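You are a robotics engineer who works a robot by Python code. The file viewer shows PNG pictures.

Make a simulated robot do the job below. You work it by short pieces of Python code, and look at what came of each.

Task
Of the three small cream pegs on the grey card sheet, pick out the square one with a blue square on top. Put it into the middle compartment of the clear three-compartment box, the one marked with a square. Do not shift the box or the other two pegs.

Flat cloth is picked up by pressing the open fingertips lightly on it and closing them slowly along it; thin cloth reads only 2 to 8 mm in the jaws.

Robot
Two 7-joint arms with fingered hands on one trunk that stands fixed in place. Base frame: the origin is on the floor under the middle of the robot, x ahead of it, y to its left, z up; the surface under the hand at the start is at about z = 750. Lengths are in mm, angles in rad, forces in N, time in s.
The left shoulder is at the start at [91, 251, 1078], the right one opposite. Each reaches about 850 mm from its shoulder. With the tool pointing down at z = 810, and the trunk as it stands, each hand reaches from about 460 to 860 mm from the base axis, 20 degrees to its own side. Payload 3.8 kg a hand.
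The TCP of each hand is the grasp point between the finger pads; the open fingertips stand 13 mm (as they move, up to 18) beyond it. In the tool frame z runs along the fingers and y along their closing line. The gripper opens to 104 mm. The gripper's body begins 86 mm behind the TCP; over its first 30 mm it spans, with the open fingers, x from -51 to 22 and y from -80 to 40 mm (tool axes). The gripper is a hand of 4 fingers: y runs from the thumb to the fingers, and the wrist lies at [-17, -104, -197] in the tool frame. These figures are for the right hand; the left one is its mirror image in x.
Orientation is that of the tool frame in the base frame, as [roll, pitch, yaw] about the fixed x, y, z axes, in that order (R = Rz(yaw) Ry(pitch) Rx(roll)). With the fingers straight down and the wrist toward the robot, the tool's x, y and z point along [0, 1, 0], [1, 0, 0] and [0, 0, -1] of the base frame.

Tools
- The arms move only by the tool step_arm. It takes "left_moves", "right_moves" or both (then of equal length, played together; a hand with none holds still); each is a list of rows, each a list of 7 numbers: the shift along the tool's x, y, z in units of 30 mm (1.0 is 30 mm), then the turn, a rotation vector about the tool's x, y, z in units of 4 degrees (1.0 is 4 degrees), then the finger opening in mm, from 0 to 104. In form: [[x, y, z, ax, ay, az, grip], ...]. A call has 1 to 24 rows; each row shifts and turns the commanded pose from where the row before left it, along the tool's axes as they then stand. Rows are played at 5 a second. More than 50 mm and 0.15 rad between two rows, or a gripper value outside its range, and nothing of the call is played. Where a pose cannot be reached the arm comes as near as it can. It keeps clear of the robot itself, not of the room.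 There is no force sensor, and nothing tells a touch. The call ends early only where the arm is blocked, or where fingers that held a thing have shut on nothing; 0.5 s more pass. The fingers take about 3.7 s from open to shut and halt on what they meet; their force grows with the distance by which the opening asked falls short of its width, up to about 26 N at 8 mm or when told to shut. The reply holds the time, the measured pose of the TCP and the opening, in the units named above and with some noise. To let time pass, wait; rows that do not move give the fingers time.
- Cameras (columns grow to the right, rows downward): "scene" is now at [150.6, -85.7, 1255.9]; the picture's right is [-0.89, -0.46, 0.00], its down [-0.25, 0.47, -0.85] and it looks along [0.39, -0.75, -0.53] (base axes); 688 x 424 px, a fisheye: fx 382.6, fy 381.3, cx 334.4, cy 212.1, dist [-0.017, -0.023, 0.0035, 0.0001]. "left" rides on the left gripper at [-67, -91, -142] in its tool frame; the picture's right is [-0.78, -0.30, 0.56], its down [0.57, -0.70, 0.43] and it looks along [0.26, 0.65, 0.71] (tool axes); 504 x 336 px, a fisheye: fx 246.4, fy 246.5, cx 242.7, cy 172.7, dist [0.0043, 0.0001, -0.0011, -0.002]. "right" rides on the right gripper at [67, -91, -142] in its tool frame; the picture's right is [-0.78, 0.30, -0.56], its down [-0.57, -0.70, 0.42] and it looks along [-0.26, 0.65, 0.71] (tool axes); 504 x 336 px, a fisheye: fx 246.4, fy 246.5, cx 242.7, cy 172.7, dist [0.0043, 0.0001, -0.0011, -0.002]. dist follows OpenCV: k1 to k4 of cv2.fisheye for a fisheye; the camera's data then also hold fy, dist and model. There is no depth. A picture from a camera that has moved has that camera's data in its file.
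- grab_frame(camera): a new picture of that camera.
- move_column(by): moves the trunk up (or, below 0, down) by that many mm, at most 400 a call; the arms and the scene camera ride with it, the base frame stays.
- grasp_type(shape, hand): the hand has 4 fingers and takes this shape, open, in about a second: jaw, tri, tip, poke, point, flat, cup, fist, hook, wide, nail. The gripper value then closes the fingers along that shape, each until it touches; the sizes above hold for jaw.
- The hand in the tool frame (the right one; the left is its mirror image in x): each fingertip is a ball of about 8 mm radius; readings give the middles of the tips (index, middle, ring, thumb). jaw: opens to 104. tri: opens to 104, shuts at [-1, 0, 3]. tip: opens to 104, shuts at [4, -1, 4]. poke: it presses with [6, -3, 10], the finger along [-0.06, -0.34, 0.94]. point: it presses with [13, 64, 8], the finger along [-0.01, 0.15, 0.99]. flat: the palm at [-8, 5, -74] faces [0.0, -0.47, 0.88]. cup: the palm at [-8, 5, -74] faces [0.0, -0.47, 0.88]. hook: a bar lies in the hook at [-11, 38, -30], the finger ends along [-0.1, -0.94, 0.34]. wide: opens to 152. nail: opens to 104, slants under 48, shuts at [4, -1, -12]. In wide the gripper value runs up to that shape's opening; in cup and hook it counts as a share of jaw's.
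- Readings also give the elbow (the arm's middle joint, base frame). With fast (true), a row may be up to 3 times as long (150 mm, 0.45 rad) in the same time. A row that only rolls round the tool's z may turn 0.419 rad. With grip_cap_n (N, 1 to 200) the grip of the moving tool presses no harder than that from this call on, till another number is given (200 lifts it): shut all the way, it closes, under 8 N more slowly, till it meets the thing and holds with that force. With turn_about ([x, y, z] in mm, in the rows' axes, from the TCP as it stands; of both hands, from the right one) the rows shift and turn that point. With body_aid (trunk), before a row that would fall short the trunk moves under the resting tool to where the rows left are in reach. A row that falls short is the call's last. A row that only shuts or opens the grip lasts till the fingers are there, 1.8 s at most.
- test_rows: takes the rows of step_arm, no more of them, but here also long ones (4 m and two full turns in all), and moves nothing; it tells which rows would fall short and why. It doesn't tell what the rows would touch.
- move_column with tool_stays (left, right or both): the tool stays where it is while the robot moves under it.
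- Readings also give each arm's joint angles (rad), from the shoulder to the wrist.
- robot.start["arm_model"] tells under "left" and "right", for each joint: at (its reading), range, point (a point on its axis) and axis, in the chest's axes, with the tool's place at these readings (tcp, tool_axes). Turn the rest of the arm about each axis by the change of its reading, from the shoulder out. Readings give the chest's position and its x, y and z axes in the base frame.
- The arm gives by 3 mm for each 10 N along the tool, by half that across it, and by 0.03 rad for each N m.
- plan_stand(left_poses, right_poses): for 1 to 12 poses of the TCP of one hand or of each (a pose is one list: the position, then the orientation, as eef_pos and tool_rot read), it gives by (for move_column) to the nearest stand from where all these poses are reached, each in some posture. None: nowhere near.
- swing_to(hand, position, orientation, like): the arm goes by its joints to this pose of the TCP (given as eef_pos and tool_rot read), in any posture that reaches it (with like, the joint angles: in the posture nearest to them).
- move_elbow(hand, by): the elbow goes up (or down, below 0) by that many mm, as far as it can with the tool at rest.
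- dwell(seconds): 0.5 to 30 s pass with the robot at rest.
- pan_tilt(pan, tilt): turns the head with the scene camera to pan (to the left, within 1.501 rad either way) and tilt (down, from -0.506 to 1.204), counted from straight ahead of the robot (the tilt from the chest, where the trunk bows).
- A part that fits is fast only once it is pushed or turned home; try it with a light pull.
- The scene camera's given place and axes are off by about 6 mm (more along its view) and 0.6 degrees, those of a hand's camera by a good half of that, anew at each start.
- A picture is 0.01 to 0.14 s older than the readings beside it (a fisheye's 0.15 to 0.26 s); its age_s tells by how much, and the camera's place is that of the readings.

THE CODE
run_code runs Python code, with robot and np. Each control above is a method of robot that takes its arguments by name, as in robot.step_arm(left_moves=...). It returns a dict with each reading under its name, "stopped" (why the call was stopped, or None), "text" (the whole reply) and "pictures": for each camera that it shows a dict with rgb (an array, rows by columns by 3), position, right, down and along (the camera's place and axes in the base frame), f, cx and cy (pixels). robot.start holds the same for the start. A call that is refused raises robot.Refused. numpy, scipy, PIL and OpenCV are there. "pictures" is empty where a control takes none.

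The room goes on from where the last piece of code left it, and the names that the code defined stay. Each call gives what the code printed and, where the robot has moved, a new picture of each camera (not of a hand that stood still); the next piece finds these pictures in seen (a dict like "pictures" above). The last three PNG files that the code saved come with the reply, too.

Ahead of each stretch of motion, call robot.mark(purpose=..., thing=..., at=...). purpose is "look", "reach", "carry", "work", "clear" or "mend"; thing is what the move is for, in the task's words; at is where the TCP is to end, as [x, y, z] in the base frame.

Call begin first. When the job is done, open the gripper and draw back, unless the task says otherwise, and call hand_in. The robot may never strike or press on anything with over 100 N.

Request:
begin()

```text
The code runs in /workdir/runs/start0.
t: 0.0
left_eef_pos: [498.0, -14.5, 1198.9]
left_tool_rot: [-3.139, -0.002, 1.571]
left_opening: 103.6
left_shape: jaw
left_fingertips: [[-11.9, 59.2, 3.2], [10.9, 59.6, 4.2], [35.5, 60.5, 0.7], [0.3, -60.1, 0.6]]
left_joint angles: [2.224, 0.091, -1.075, 1.463, 1.309, -2.016, 1.265]
left_elbow: [376.0, 258.1, 1233.3]
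right_eef_pos: [378.6, -437.5, 1095.7]
right_tool_rot: [-3.141, 0.001, 1.571]
right_opening: 103.6
right_shape: jaw
right_fingertips: [[11.8, 59.3, 2.9], [-10.4, 59.9, 3.5], [-35.3, 59.3, 0.2], [-0.5, -59.4, 1.6]]
right_joint angles: [0.25, 1.478, 0.864, 2.159, 1.658, -1.84, 0.536]
right_elbow: [110.3, -576.9, 1071.9]
trunk travel left (down, up): [-232.0, 525.0]
chest position: [76.7, -0.5, 1080.3]
chest axes: [[0.981, 0.0003, -0.1939], [0.0, 1.0, 0.0016], [0.1939, -0.0015, 0.981]]
head pan, tilt: [-1.087, 0.557]
at 0 s; pictures: scene, right, left
```

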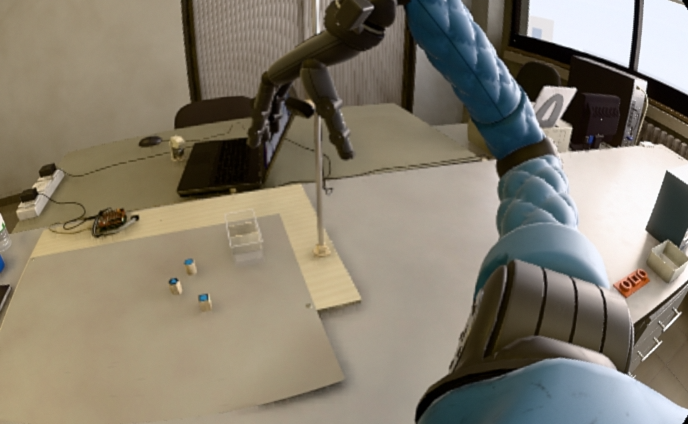

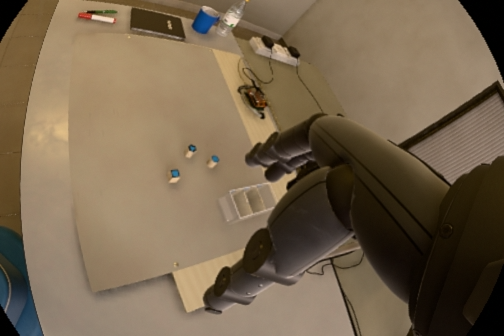

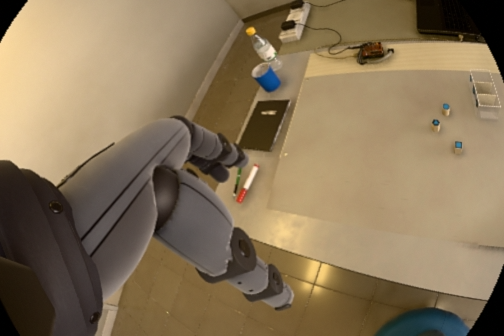

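```python
import cv2, json
from PIL import Image
print(robot.start.keys())
P=robot.start['pictures']
for k,v in P.items():
    print(k,{a:(b if a!='rgb' else b.shape) for a,b in v.items()})
print(json.dumps(robot.start['arm_model'],default=lambda o:np.array(o).tolist()))
def crop(p,x0,y0,x1,y1,s,name):
    im=Image.fromarray(p['rgb']).crop((x0,y0,x1,y1)).resize((int((x1-x0)*s),int((y1-y0)*s)),Image.BICUBIC); im.save(name)
crop(P['scene'],150,195,290,325,7,'a.png')
crop(P['right'],155,130,295,235,7,'b.png')
crop(P['left'],414,60,504,165,8,'c.png')
```

```text
dict_keys(['stopped', 'text', 't', 'left_eef_pos', 'left_tool_rot', 'left_opening', 'left_shape', 'left_fingertips', 'left_joint angles', 'left_elbow', 'right_eef_pos', 'right_tool_rot', 'right_opening', 'right_shape', 'right_fingertips', 'right_joint angles', 'right_elbow', 'trunk travel left (down, up)', 'chest position', 'chest axes', 'head pan, tilt', 'pictures', 'arm_model'])
scene {'position': array([ 150.6,  -85.7, 1255.9]), 'right': array([-0.8853, -0.4649,  0.0023]), 'down': array([-0.2486,  0.469 , -0.8475]), 'along': array([ 0.3929, -0.7509, -0.5308]), 'f': 382.6, 'cx': 334.4, 'cy': 212.1, 'fy': 381.3, 'dist': array([-0.017 , -0.023 ,  0.0035,  0.0001]), 'model': 'fisheye', 'age_s': 0.234, 'rgb': (424, 688, 3)}
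right {'position': array([ 289.5, -371.5, 1237.2]), 'right': array([ 0.2966, -0.7756,  0.5573]), 'down': array([-0.7022, -0.5726, -0.4231]), 'along': array([ 0.6472, -0.2658, -0.7145]), 'f': 246.4, 'cx': 242.7, 'cy': 172.7, 'fy': 246.5, 'dist': array([ 0.0043,  0.0001, -0.0011, -0.002 ]), 'model': 'fisheye', 'age_s': 0.246, 'rgb': (336, 504, 3)}
left {'position': array([ 407.5,  -80.9, 1339.4]), 'right': array([-0.2957, -0.776 , -0.5572]), 'down': array([-0.7036,  0.5715, -0.4223]), 'along': array([ 0.6461,  0.2672, -0.715 ]), 'f': 246.4, 'cx': 242.7, 'cy': 172.7, 'fy': 246.5, 'dist': array([ 0.0043,  0.0001, -0.0011, -0.002 ]), 'model': 'fisheye', 'age_s': 0.226, 'rgb': (336, 504, 3)}
{"left": {"at": [2.22285, 0.09146, -1.07495, 1.46241, 1.30917, -2.01533, 1.26501], "range": [[-1.15192, 2.96706], [-0.40143, 2.56563], [-2.56563, 2.56563], [0.03491, 2.51327], [-2.86234, 2.86234], [-2.00713, 2.00713], [-3.00197, 3.00197]], "point": [[16.2, 183.3, 0.1], [16.2, 252.3, 0.0], [92.5, 261.2, 58.7], [264.0, 256.1, 208.3], [274.6, 179.7, 271.5], [246.3, 5.7, 370.8], [287.4, 5.6, 334.2]], "axis": [[-0.0003, -1.0, 0.0015], [-0.6096, 0.0014, 0.7927], [-0.7895, -0.0921, -0.6069], [0.5705, -0.4749, -0.6701], [0.1398, 0.8601, -0.4906], [-0.6342, -0.3028, -0.7114], [-0.7467, 0.0009, 0.6652]], "slides": [false, false, false, false, false, false, false], "tcp": [387.3, -11.4, 198.5], "tool_axes": [[-0.0006, 1.0, -0.002], [0.9806, 0.0009, 0.196], [0.196, -0.0018, -0.9806]]}, "right": {"at": [0.25011, 1.47794, 0.86376, 2.15915, 1.65806, -1.83975, 0.53669], "range": [[-1.15192, 2.96706], [-0.40143, 2.56563], [-2.56563, 2.56563], [0.03491, 2.51327], [-2.86234, 2.86234], [-2.00713, 2.00713], [-3.00197, 3.00197]], "point": [[16.1, -179.9, 0.7], [16.0, -249.0, 0.8], [18.3, -345.3, -7.8], [36.4, -572.1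, -1.2], [77.7, -550.6, 87.0], [149.0, -450.4, 247.7], [190.1, -450.5, 211.2]], "axis": [[-0.0003, -1.0, 0.0015], [-0.968, -0.0001, -0.2509], [0.023, -0.9958, -0.0882], [-0.8983, -0.0593, 0.4354], [0.3523, 0.4951, 0.7942], [0.3398, -0.8584, 0.3843], [0.747, -0.0019, -0.6648]], "slides": [false, false, false, false, false, false, false], "tcp": [290.1, -434.1, 75.5], "tool_axes": [[0.0001, 1.0, -0.0028], [0.9805, 0.0005, 0.1965], [0.1965, -0.0027, -0.9805]]}}
at 0 s; pictures: a.png, b.png, c.png
```

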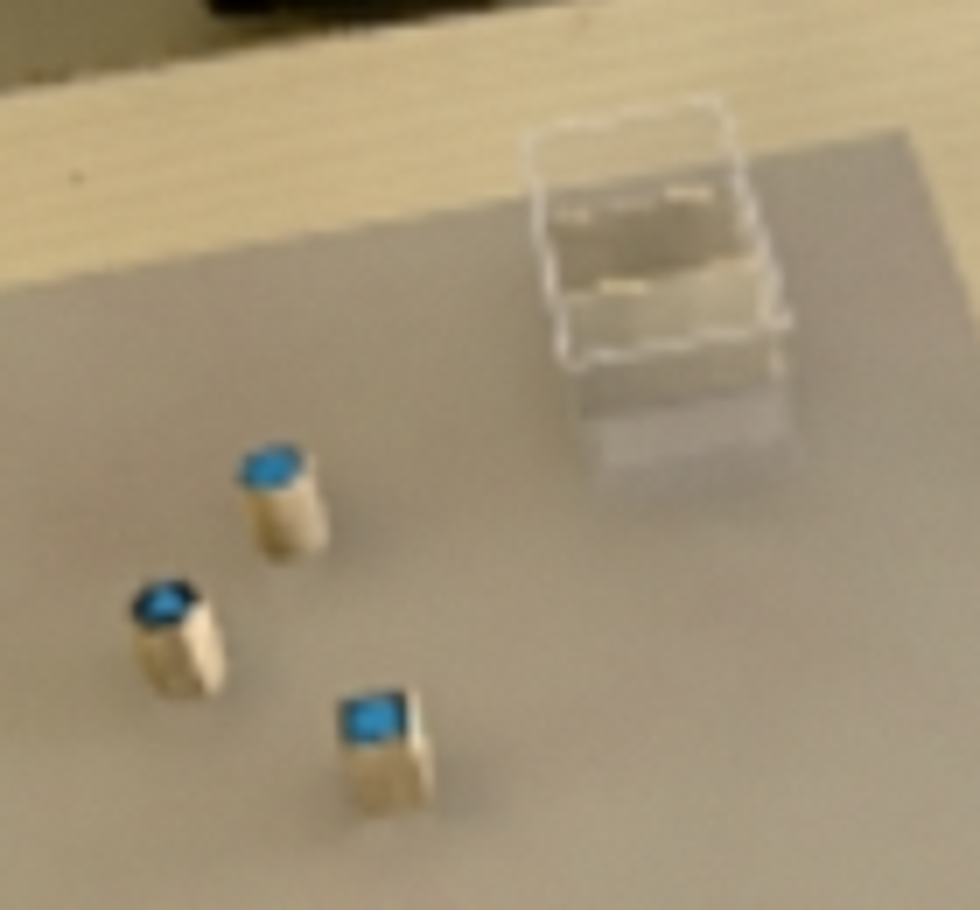

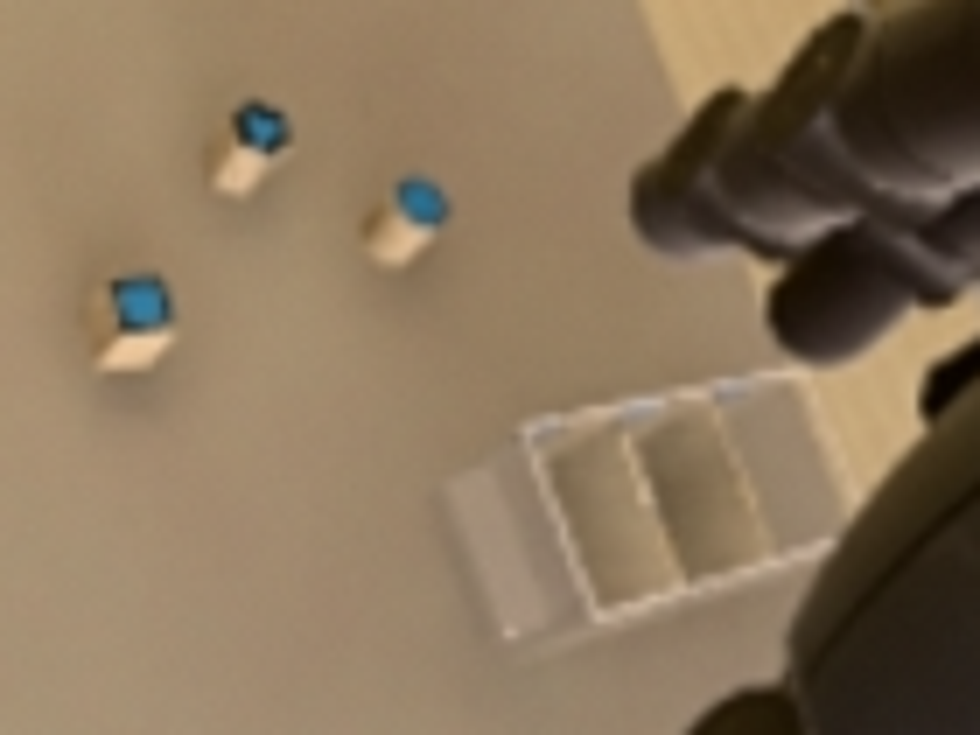

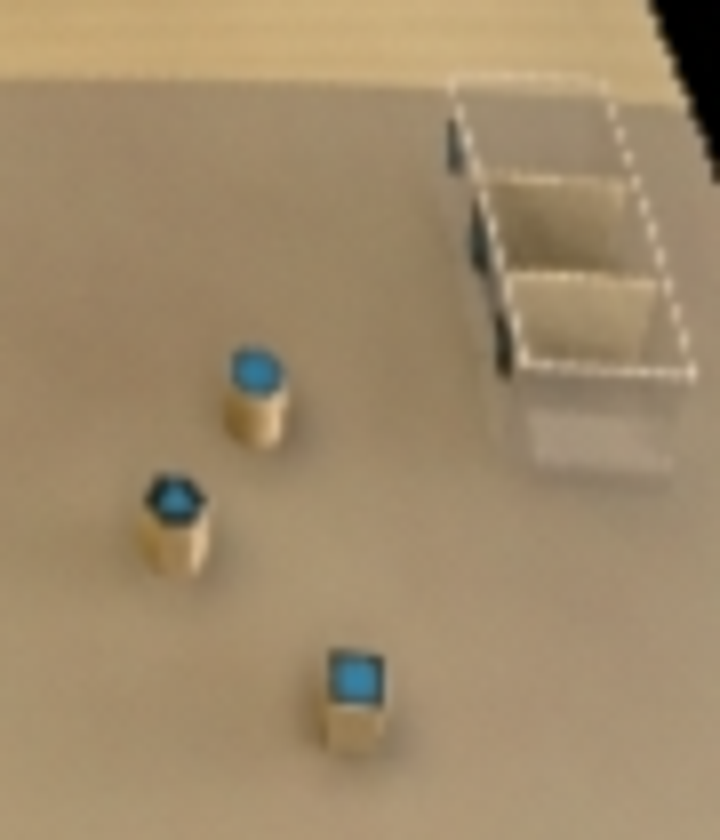

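```python
from scipy.spatial.transform import Rotation as Rot
from scipy.optimize import least_squares
def KD(p): return np.array([[p['f'],0,p['cx']],[0,p['fy'],p['cy']],[0,0,1.]]),np.array(p['dist'],float)
def camR(p): return np.array([p['right'],p['down'],p['along']]).T
def ray(p,uv):
    K,D=KD(p)
    x=cv2.fisheye.undistortPoints(np.array([[uv]],float),K,D)[0,0]
    d=camR(p)@np.array([x[0],x[1],1]); return np.array(p['position'],float),d/np.linalg.norm(d)
def proj(p,X):
    K,D=KD(p); X=np.atleast_2d(X)
    c=(X-p['position'])@camR(p)
    r=np.hypot(c[:,0],c[:,1]); th=np.arctan2(r,c[:,2])
    td=th*(1+D[0]*th**2+D[1]*th**4+D[2]*th**6+D[3]*th**8)
    return np.c_[p['f']*td*c[:,0]/r+p['cx'],p['fy']*td*c[:,1]/r+p['cy']]
def tri(obs):
    A=np.zeros((3,3));b=np.zeros(3)
    for p,uv in obs:
        o,d=ray(p,uv);M=np.eye(3)-np.outer(d,d);A+=M;b+=M@o
    X=np.linalg.solve(A,b)
    return X,[np.round(proj(p,X)[0]-uv,1) for p,uv in obs]
def onz(p,uv,z):
    o,d=ray(p,uv); return o+d*(z-o[2])/d[2]
S=lambda x,y:(P['scene'],np.array([150+x/7-.5,195+y/7-.5]))
R_=lambda x,y:(P['right'],np.array([155+x/7-.5,130+y/7-.5]))
L=lambda x,y:(P['left'],np.array([414+x/8-.5,60+y/8-.5]))
pts={'sq':[S(374,717),R_(141,303),L(356,677)],
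'hex':[S(164,603),R_(262,128),L(175,499)],
'rnd':[S(272,467),R_(422,201),L(257,371)],
'box nl':[S(568,364),R_(524,434),L(527,366)],
'box nr':[S(786,323),R_(598,620),L(693,374)],
'box fl':[S(526,135),R_(802,373),L(451,79)],
'box fr':[S(719,97),L(603,79)],
'd1 l':[S(555,296),R_(624,420),L(502,275)],
'd1 r':[S(768,258),R_(686,590),L(664,282)],
'd2 l':[S(540,219),R_(714,397),L(477,175)],
'd2 r':[S(745,184),R_(772,562),L(635,183)],
}
for k,o in pts.items():
    X,e=tri(o);print(k,X.round(1),e)
print(onz(*S(395,810),750),onz(*R_(125,370),750),onz(*L(355,755),750))
print('pole',onz(P['scene'],(322,250),750))
```

```text
sq [ 579.6 -395.4  782.4] [array([ 0.7, -2.6]), array([-0.8,  1. ]), array([-1.4,  0.7])]
hex [ 664.9 -396.5  781.7] [array([ 0.8, -2.7]), array([-1.1,  1.1]), array([-1.4,  0.6])]
rnd [ 679.8 -457.   782.7] [array([ 0.8, -2.7]), array([-1.1,  1.1]), array([-1.4,  0.5])]
box nl [ 605.9 -517.2  807.6] [array([ 1.6, -2.2]), array([-1.2,  0.4]), array([-1.4,  0.3])]
box nr [ 562.6 -564.8  807.7] [array([ 1.5, -2.4]), array([-1.1,  0.4]), array([-1.4,  0.5])]
box fl [ 700.4 -606.   808. ] [array([ 1.5, -2.2]), array([-1.4,  0.5]), array([-1.2,  0.1])]
box fr [ 654.2 -649.7  811.3] [array([ 1.1, -1.9]), array([-0.9,  1.3])]
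d1 l [ 638.5 -548.9  800.9] [array([ 1.9, -2.3]), array([-1.8,  0.5]), array([-1.5, -0.2])]
d1 r [ 592.1 -592.5  804.5] [array([ 0.9, -2.6]), array([-1.1,  1. ]), array([-1.3,  0.5])]
d2 l [ 669.8 -577.6  802.5] [array([ 1.7, -2.5]), array([-1.6,  0.5]), array([-1.5,  0.1])]
d2 r [ 622.5 -620.9  805.5] [array([ 0.9, -2.6]), array([-0.8,  0.8]), array([-1.2,  0.9])]
[ 575.49266577 -386.74655476  750.        ] [ 578.97106905 -404.80574482  750.        ] [ 569.46971475 -397.61753629  750.        ]
pole [ 476.85637018 -652.05118501  750.        ]
at 0 s; pictures: none, as the robot has not moved
```

```python
def avg(cam,n=8):
    fs=[robot.grab_frame(camera=cam)['pictures'][cam] for i in range(n)]
    p=dict(fs[-1]); p['rgb']=np.mean([f['rgb'].astype(float) for f in fs],0).round().astype(np.uint8)
    for k in ('position','right','down','along'): p[k]=np.mean([f[k] for f in fs],0)
    return p
A={c:avg(c,6) for c in ('scene','right','left')}
for c in A: print(c,A[c]['position'],A[c]['along'])
def ortho(p,cx,cy,z,half,s):
    n=int(2*half*s); g=(np.arange(n)+.5)/s-half
    # picture up = +x, left = +y
    X=cx-g[:,None]*np.ones(n)[None]; Y=cy-g[None]*np.ones(n)[:,None]
    uv=proj(p,np.c_[X.ravel(),Y.ravel(),np.full(n*n,z)]).astype(np.float32).reshape(n,n,2)
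    return cv2.remap(p['rgb'],uv[...,0],uv[...,1],cv2.INTER_CUBIC)
Image.fromarray(np.hstack([ortho(A[c],579.6,-395.4,782.4,30,8) for c in A])).save('a.png')
crop(A['scene'],0,0,688,424,2,'b.png')
crop(A['right'],0,0,504,336,2.5,'c.png')
```

```text
scene [ 150.6  -85.7 1255.9] [ 0.3929 -0.7509 -0.5308]
right [ 289.5 -371.5 1237.2] [ 0.6472 -0.2658 -0.7145]
left [ 407.5  -80.9 1339.4] [ 0.6461  0.2672 -0.715 ]
at 0 s; pictures: a.png, b.png, c.png
```

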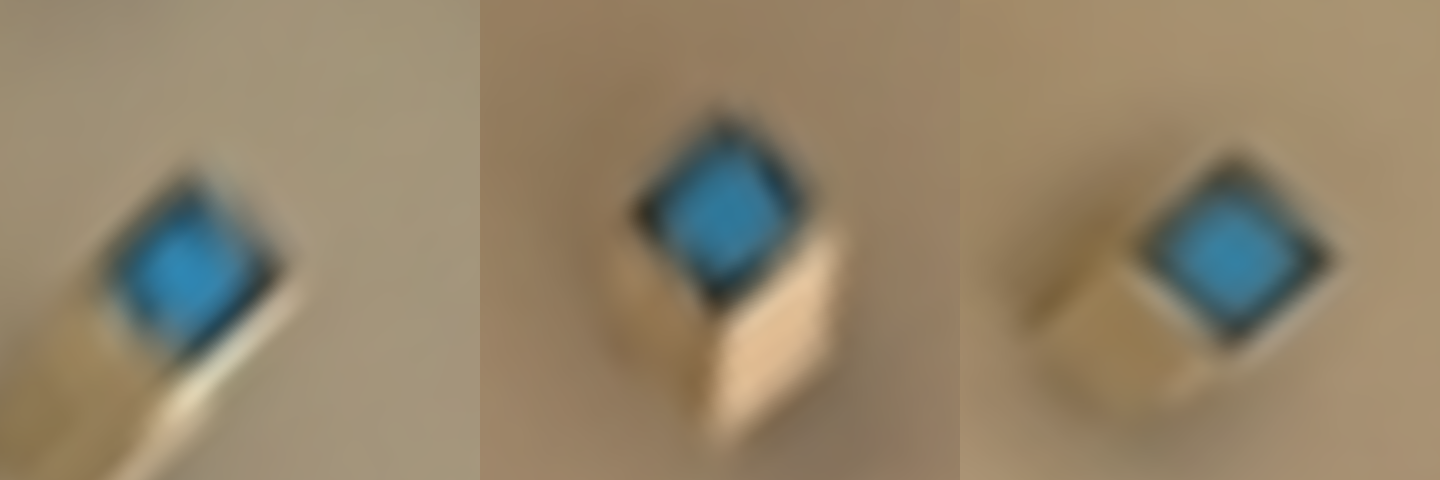

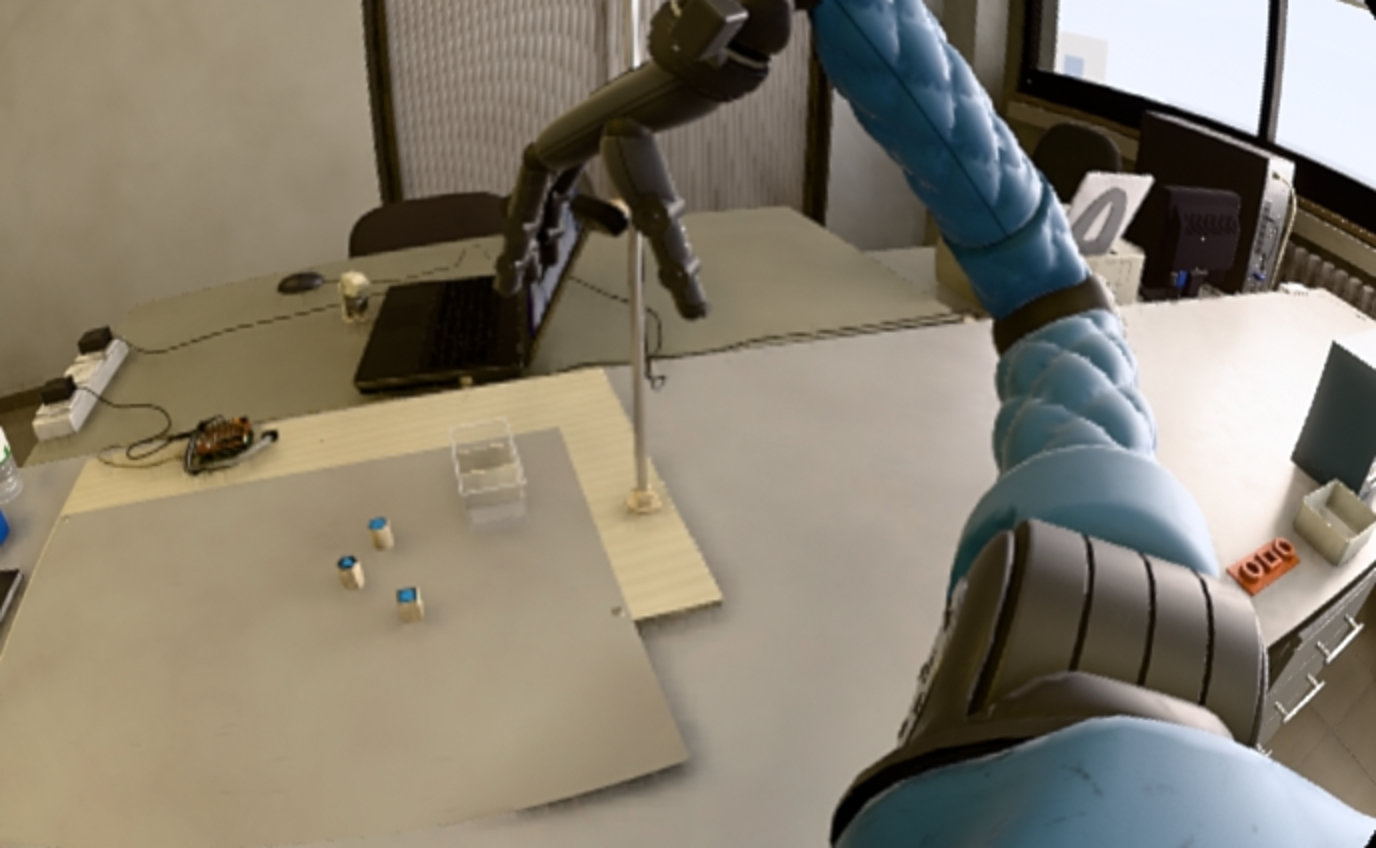

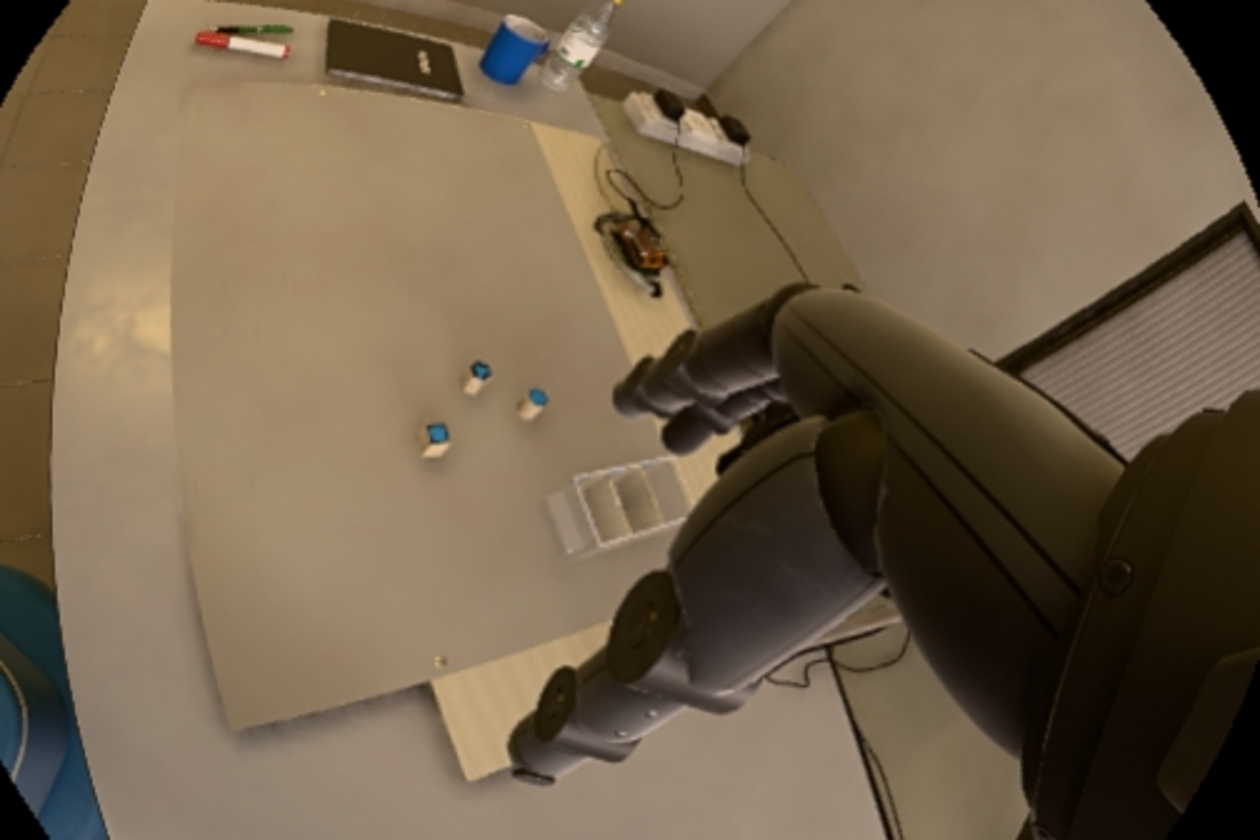

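```python
robot.mark(purpose="reach",thing="square peg with a blue square on top",at=[580,-395,778])
r=robot.grasp_type(shape="tip",hand="right")
print(r['text'])
B={c:avg(c,3) for c in ('scene','right')}
crop(B['scene'],220,0,420,180,5,'a.png')
```

```text
t: 0.9
left_eef_pos: [497.5, -14.4, 1198.6]
left_tool_rot: [-3.139, -0.002, 1.571]
left_opening: 103.6
left_shape: jaw
left_fingertips: [[-11.9, 59.2, 3.2], [10.9, 59.6, 4.2], [35.5, 60.5, 0.7], [0.3, -60.1, 0.6]]
left_joint angles: [2.222, 0.091, -1.075, 1.463, 1.311, -2.016, 1.265]
left_elbow: [376.0, 258.1, 1233.3]
right_eef_pos: [378.9, -437.5, 1095.6]
right_tool_rot: [-3.139, 0.0, 1.571]
right_opening: 98.1
right_shape: tip
right_fingertips: [[11.7, 57.8, 3.5], [-11.3, -2.6, -41.4], [-30.6, -7.4, -50.4], [-0.5, -59.4, 1.6]]
right_joint angles: [0.25, 1.478, 0.862, 2.157, 1.658, -1.84, 0.538]
right_elbow: [110.3, -576.9, 1071.9]
trunk travel left (down, up): [-232.0, 525.0]
chest position: [76.7, -0.5, 1080.3]
chest axes: [[0.981, 0.0003, -0.1938], [0.0, 1.0, 0.0016], [0.1938, -0.0015, 0.981]]
head pan, tilt: [-1.087, 0.557]
at 1 s; pictures: scene, right, a.png
```

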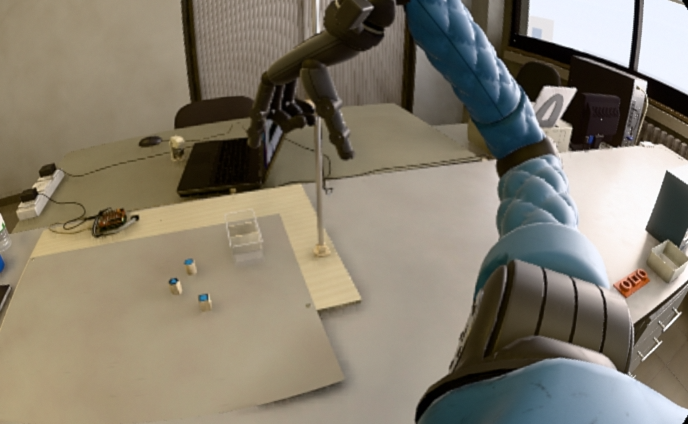

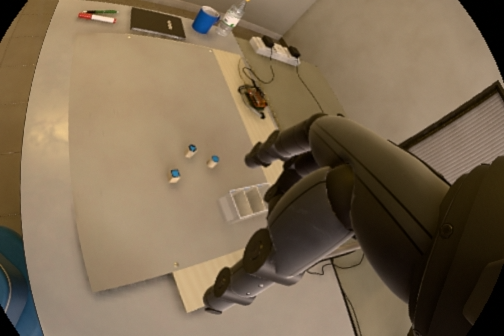

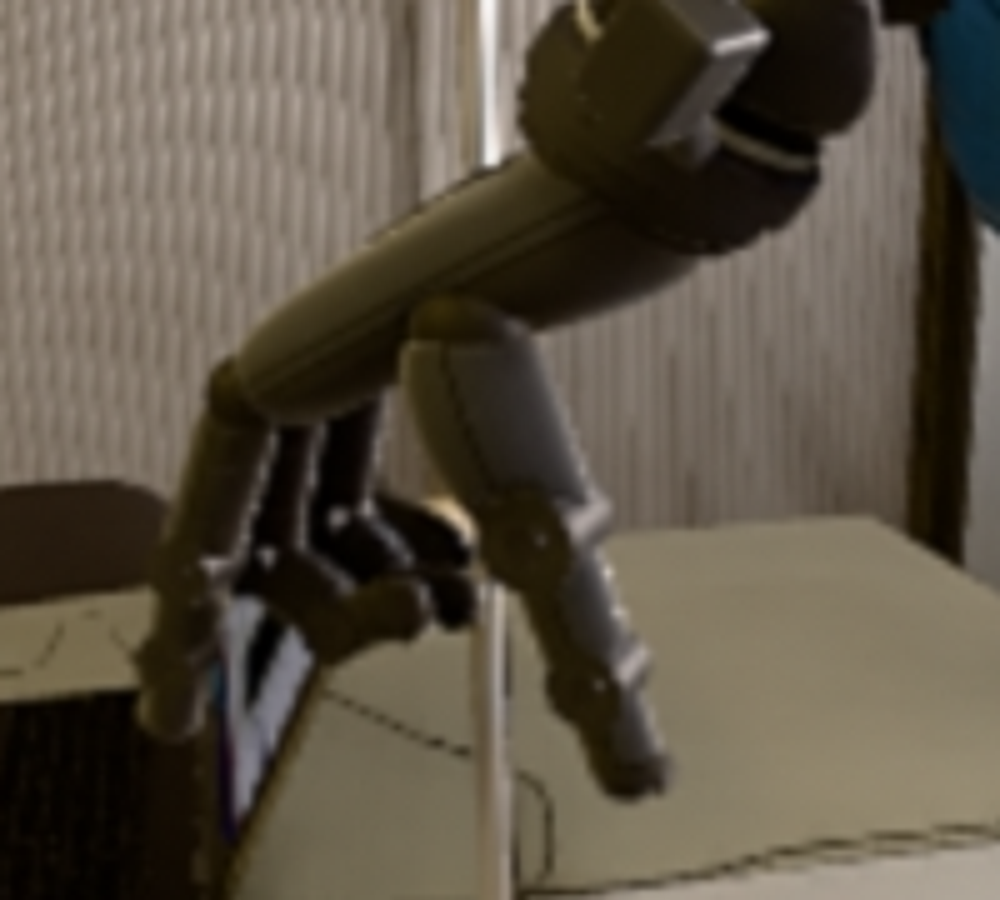

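```python
AM=robot.start['arm_model']['right']
CH=np.array(r['chest position']); CA=np.array(r['chest axes']).T
def fk(q,CH=CH,CA=CA):
    Rm=np.eye(3);t=np.zeros(3);pts=[]
    for i in range(7):
        p=np.array(AM['point'][i]);a=np.array(AM['axis'][i])
        pts.append(Rm@p+t)
        Ri=Rot.from_rotvec(a/np.linalg.norm(a)*(q[i]-AM['at'][i])).as_matrix()
        t=Rm@(p-Ri@p)+t;Rm=Rm@Ri
    tcp=Rm@np.array(AM['tcp'])+t; T=Rm@np.array(AM['tool_axes']).T
    return CH+CA@tcp,CA@T,np.array([CH+CA@p for p in pts])
q0=np.array(r['right_joint angles'])
print([x.round(2) for x in fk(q0)])
def Rhead(deg,ty=0,tx=0):
    return (Rot.from_euler('xyz',[np.pi,0,np.pi/2+np.radians(deg)])*Rot.from_rotvec([0,np.radians(ty),0])*Rot.from_rotvec([np.radians(tx),0,0])).as_matrix()
lo,hi=np.array(AM['range']).T
def ik(p,R,qs,w=2.):
    f=lambda q:np.r_[fk(q)[0]-p,200*Rot.from_matrix(fk(q)[1]@R.T).as_rotvec(),w*(q-qs)]
    s=least_squares(f,np.clip(qs,lo+.02,hi-.02),bounds=(lo,hi)); return s.x,np.linalg.norm(s.fun[:6])
pole=np.array([477,-652.])
def segd(a,b,p):
    t=np.clip((p-a)@(b-a)/((b-a)@(b-a)),0,1);return np.linalg.norm(a+t*(b-a)-p)
for h in (-45,-20,0,15,30,47):
    q,e=ik(np.array([631,-585,792.]),Rhead(h),q0)
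    p,T,J=fk(q)
    print(h,round(e,1),q.round(2),'elbow',J[3].round(),'wrist',J[5].round(),J[6].round(),'pole',[round(segd(J[i][:2],J[i+1][:2],pole)) for i in (3,4,5)])
for h in (-47,43):
    q,e=ik(np.array([580,-395,778.]),Rhead(h),q0);p,T,J=fk(q)
    print(h,round(e,1),q.round(2),'elbow',J[3].round(),'wrist',J[5].round())
```

```text
[array([ 376.15, -434.96, 1097.13]), array([[ 0.,  1.,  0.],
       [ 1., -0.,  0.],
       [ 0.,  0., -1.]]), array([[  92.63, -180.4 , 1077.58],
       [  92.55, -249.5 , 1077.59],
       [  93.14, -345.78, 1068.55],
       [ 112.22, -572.58, 1071.14],
       [ 170.  , -551.4 , 1149.61],
       [ 271.49, -451.77, 1293.56],
       [ 304.64, -451.78, 1249.72]])]
-45 0.1 [ 0.87  0.79 -0.19  1.26  0.38 -1.38  0.66] elbow [ 259. -475.  915.] wrist [ 545. -523.  989.] [ 569. -546.  945.] pole [192, 135, 140]
-20 0.1 [ 0.83  0.84 -0.12  1.21  0.67 -1.23  0.15] elbow [ 246. -487.  920.] wrist [ 527. -565.  989.] [ 558. -576.  945.] pole [188, 95, 100]
0 0.1 [ 0.9   0.84 -0.09  1.05  0.91 -1.23 -0.34] elbow [ 256. -487.  931.] wrist [ 526. -602.  989.] [ 559. -602.  945.] pole [177, 64, 71]
15 0.2 [ 1.01  0.81 -0.07  0.86  1.02 -1.3  -0.73] elbow [ 277. -481.  947.] wrist [ 534. -628.  989.] [ 566. -620.  945.] pole [164, 47, 62]
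30 0.4 [ 1.23  0.76 -0.07  0.52  1.01 -1.4  -1.16] elbow [ 311. -470.  985.] wrist [ 548. -651.  989.] [ 577. -635.  945.] pole [149, 42, 71]
47 15.3 [ 1.45  0.72 -0.06  0.2   0.91 -1.45 -1.56] elbow [ 333. -462. 1031.] wrist [ 555. -657.  991.] [ 580. -635.  947.] pole [146, 46, 78]
-47 0.1 [ 0.69  0.67 -0.35  1.83  0.21 -1.78  1.1 ] elbow [ 242. -441.  863.] wrist [ 496. -330.  975.]
43 0.1 [ 0.68  0.76 -0.11  1.52  1.19 -1.44 -0.65] elbow [ 230. -470.  884.] wrist [ 515. -478.  975.]
at 1 s; pictures: none, as the robot has not moved
```

```python
for ty in (-20,-25,-30):
  for h in (10,20,30):
    q,e=ik(np.array([631,-585,807.]),Rhead(h,ty),q0)
    p,T,J=fk(q); cam=p+T@[67,-91,-142]
    print(ty,h,round(e,1),q.round(2),'elbow',J[3].round(),'wrist',J[5].round(),J[6].round(),'pole',[round(segd(J[i][:2],J[i+1][:2],pole)) for i in (3,4,5)],'cam',cam.round())
  q,e=ik(np.array([580,-395,780.]),Rhead(43,ty),q0);p,T,J=fk(q)
  print(' grasp',round(e,1),q.round(2),'elbow',J[3].round(),'wrist',J[5].round())
for uv in [(321,240),(319,170),(317.5,120),(317,20)]:
    o,d=ray(A['scene'],uv); s=np.linalg.norm(pole-o[:2])/np.linalg.norm(d[:2]); print((o+s*d).round())
Image.fromarray(np.hstack([ortho(A[c],631,-585,808,90,3) for c in A])).save('a.png')
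crop(A['left'],462,62,504,125,16,'b.png')
crop(B['right'],210,175,285,230,14,'c.png')
```

```text
-20 10 0.1 [ 0.8   0.89 -0.16  1.3   0.76 -1.17 -0.4 ] elbow [ 234. -497.  925.] wrist [ 519. -552.  997.] [ 554. -561.  956.] pole [193, 104, 108] cam [ 522. -491.  918.]
-20 20 0.1 [ 0.8   0.89 -0.12  1.25  0.91 -1.16 -0.65] elbow [ 234. -498.  926.] wrist [ 515. -572.  997.] [ 551. -575.  956.] pole [190, 85, 88] cam [ 507. -511.  918.]
-20 30 0.1 [ 0.83  0.88 -0.09  1.17  1.03 -1.2  -0.92] elbow [ 240. -497.  929.] wrist [ 515. -593.  997.] [ 551. -589.  956.] pole [185, 67, 70] cam [ 496. -534.  918.]
 grasp 0.0 [ 0.52  0.86 -0.16  1.81  0.96 -1.2  -0.56] elbow [ 189. -491.  885.] wrist [ 468. -429.  970.]
-25 10 0.1 [ 0.77  0.9  -0.18  1.37  0.68 -1.14 -0.36] elbow [ 228. -499.  921.] wrist [ 516. -536.  992.] [ 552. -549.  952.] pole [198, 118, 122] cam [ 520. -482.  907.]
-25 20 0.1 [ 0.75  0.91 -0.14  1.33  0.84 -1.11 -0.61] elbow [ 224. -502.  923.] wrist [ 510. -557.  992.] [ 547. -563.  952.] pole [198, 98, 101] cam [ 504. -503.  907.]
-25 30 0.1 [ 0.76  0.91 -0.09  1.26  0.99 -1.12 -0.88] elbow [ 226. -501.  924.] wrist [ 506. -578.  992.] [ 544. -578.  952.] pole [195, 78, 79] cam [ 492. -526.  907.]
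 grasp 0.0 [ 0.48  0.88 -0.18  1.87  0.87 -1.14 -0.53] elbow [ 180. -495.  886.] wrist [ 457. -417.  965.]
-30 10 0.1 [ 0.74  0.91 -0.21  1.42  0.59 -1.12 -0.32] elbow [ 223. -499.  918.] wrist [ 513. -521.  986.] [ 550. -537.  948.] pole [204, 131, 135] cam [ 519. -474.  896.]
-30 20 0.1 [ 0.7   0.93 -0.16  1.4   0.77 -1.06 -0.56] elbow [ 215. -504.  920.] wrist [ 504. -542.  986.] [ 543. -551.  948.] pole [205, 111, 113] cam [ 501. -495.  896.]
-30 30 0.1 [ 0.69  0.93 -0.1   1.34  0.94 -1.05 -0.83] elbow [ 213. -506.  920.] wrist [ 499. -565.  986.] [ 538. -567.  948.] pole [204, 89, 90] cam [ 488. -519.  896.]
 grasp 0.0 [ 0.44  0.9  -0.2   1.92  0.78 -1.09 -0.5 ] elbow [ 172. -498.  886.] wrist [ 446. -405.  959.]
[ 478. -651.  777.]
[ 479. -651.  941.]
[ 480. -650. 1041.]
[ 480. -651. 1222.]
at 1 s; pictures: a.png, b.png, c.png
```

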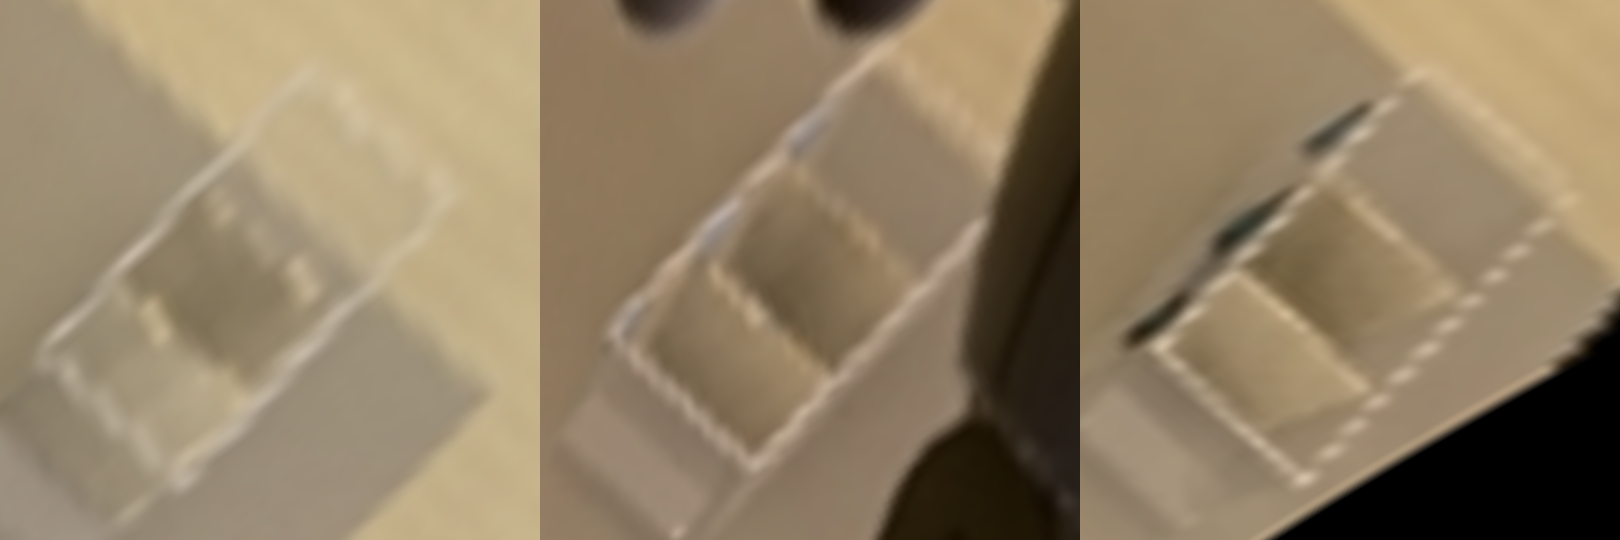

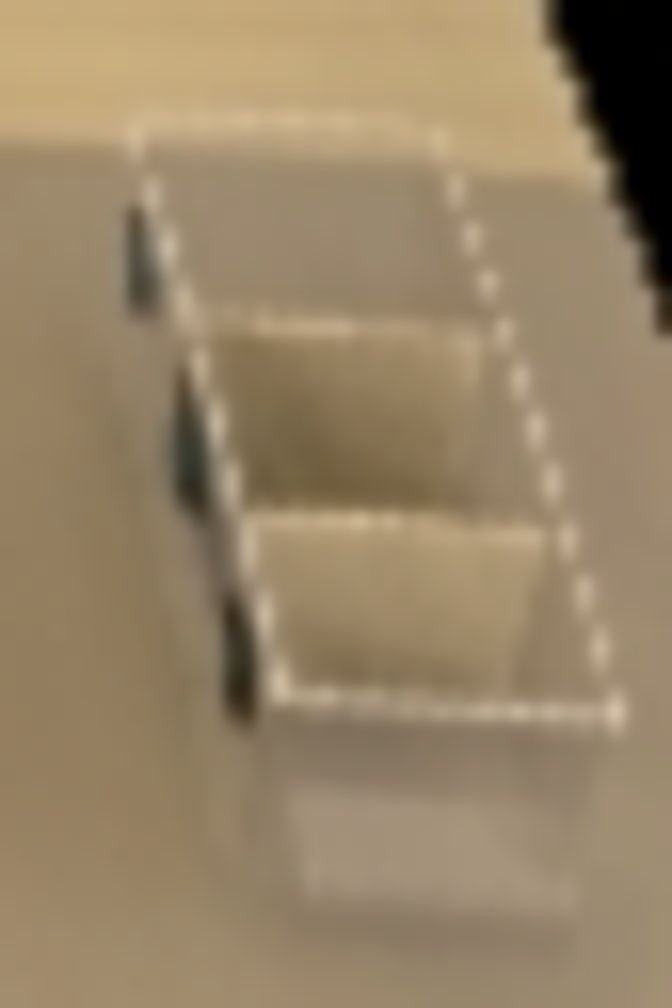

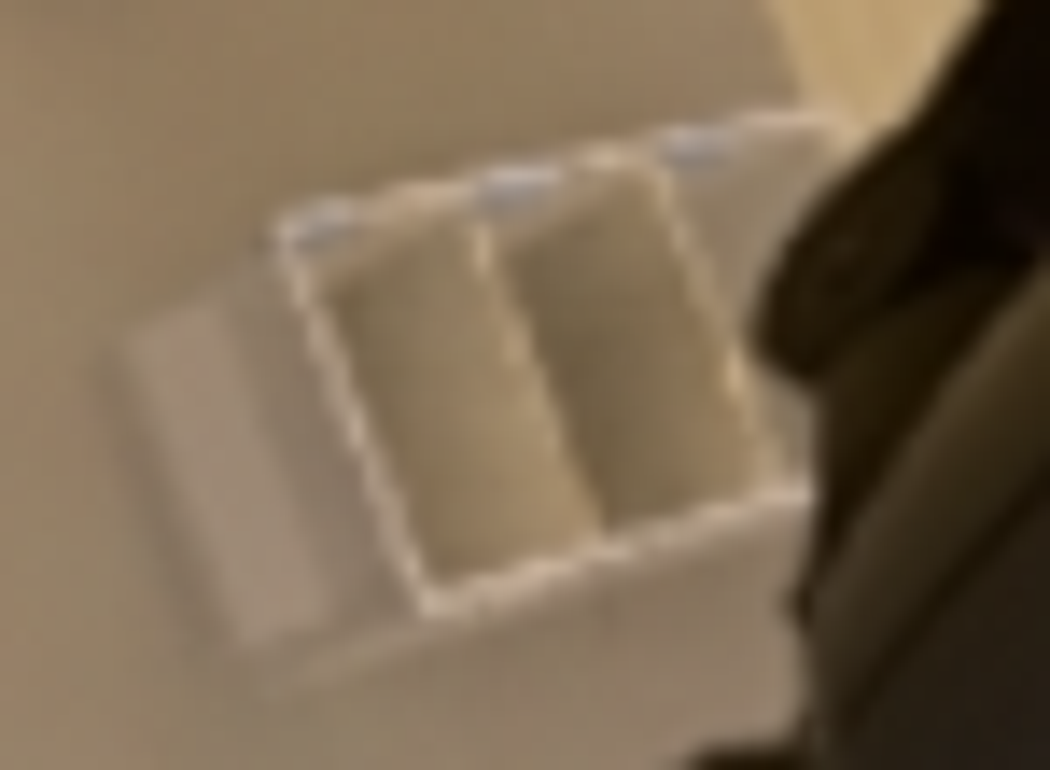

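```python
def pose(r): return np.array(r['right_eef_pos'],float),Rot.from_euler('xyz',r['right_tool_rot']).as_matrix()
def mkrows(p0,R0,way):
    rows=[]
    for p,R,g in way:
        rows.append([*(R0.T@(p-p0)/30),*(np.degrees(Rot.from_matrix(R0.T@R).as_rotvec())/4),g]); p0,R0=p,R
    return [[float(x) for x in row] for row in rows]
def slerp(R0,R1,s): return R0@Rot.from_rotvec(s*Rot.from_matrix(R0.T@R1).as_rotvec()).as_matrix()
ease=lambda s:s*s*(3-2*s)
def bez(C,s):
    C=[np.array(c,float) for c in C]
    while len(C)>1: C=[a+(b-a)*s for a,b in zip(C,C[1:])]
    return C[0]
cp,cR=np.array([378.7,-437.5,1095.7]),Rhead(0)
Rg=Rhead(43,-20); pin=np.array([4.5,-0.5,3.5])
goal=np.array([579.6,-395.4,815])-Rg@pin
n=14
way=[(bez([cp,goal+[-25,-5,130],goal],ease(i/n)),slerp(cR,Rg,ease(i/n)),max(40,98-5*i)) for i in range(1,n+1)]
rows=mkrows(cp,cR,way)
print(max(np.linalg.norm(x[:3])*30 for x in rows))
t=robot.test_rows(right_moves=rows);print(t['text'])
```

```text
38.81187109618698
every row is in reach
right fingertips at the last pose, as now bent (base frame): [[616.0, -349.0, 814.0], [576.0, -396.0, 863.0], [583.0, -409.0, 879.0], [537.0, -438.0, 820.0]]
at 1 s; pictures: scene
```

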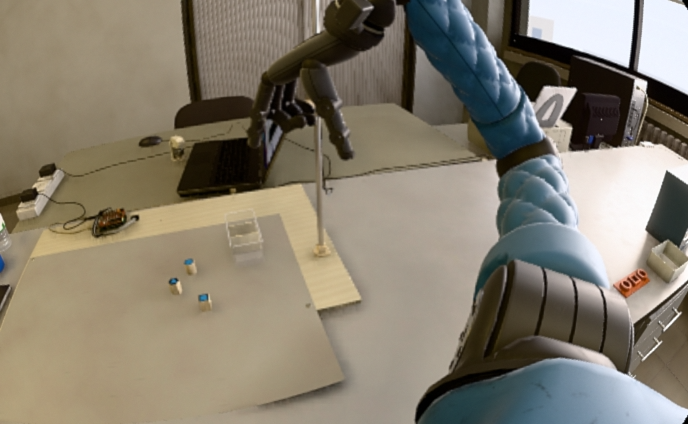

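```python
robot.mark(purpose="reach",thing="square peg with a blue square on top",at=[float(x) for x in goal])
r=robot.step_arm(right_moves=rows); cp,cR=way[-1][:2]
def show(r):
    print('stopped',r['stopped'],'t',r['t'])
    for k in r:
        if k.startswith('right_') or k.startswith('chest'): print(k,r[k])
    p,R=pose(r); print('err',(p-cp).round(1),np.degrees(Rot.from_matrix(cR.T@R).as_rotvec()).round(2))
    print('tips',[(p+R@np.array(r['right_fingertips'][i])).round(1) for i in (0,3)])
show(r); r1=r
C={c:avg(c,4) for c in ('scene','right','left')}
crop(C['right'],120,100,370,290,5,'a.png')
crop(C['scene'],130,200,290,330,7,'b.png')
crop(C['left'],414,90,504,190,9,'c.png')
```

```text
stopped None t 4.8
right_eef_pos [579.9, -395.7, 820.0]
right_tool_rot [-3.141, 0.349, 2.316]
right_opening 41.5
right_shape tip
right_fingertips [[8.6, 26.7, 4.3], [-11.2, -3.0, -44.8], [-30.0, -7.4, -54.2], [0.6, -28.6, 3.3]]
right_joint angles [-0.679, 2.023, 0.452, 1.861, 1.337, -0.365, -0.007]
right_elbow [224.3, -534.9, 1156.0]
chest position [77.1, -0.3, 1080.8]
chest axes [[0.981, 0.0003, -0.1938], [0.0, 1.0, 0.0014], [0.1938, -0.0014, 0.981]]
err [-2.1  1.6  0.2] [0.14 0.   0.28]
tips [array([ 595. , -372.7,  813. ]), array([ 559.3, -415.5,  816.7])]
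at 5 s; pictures: scene, right, a.png, b.png, c.png
```

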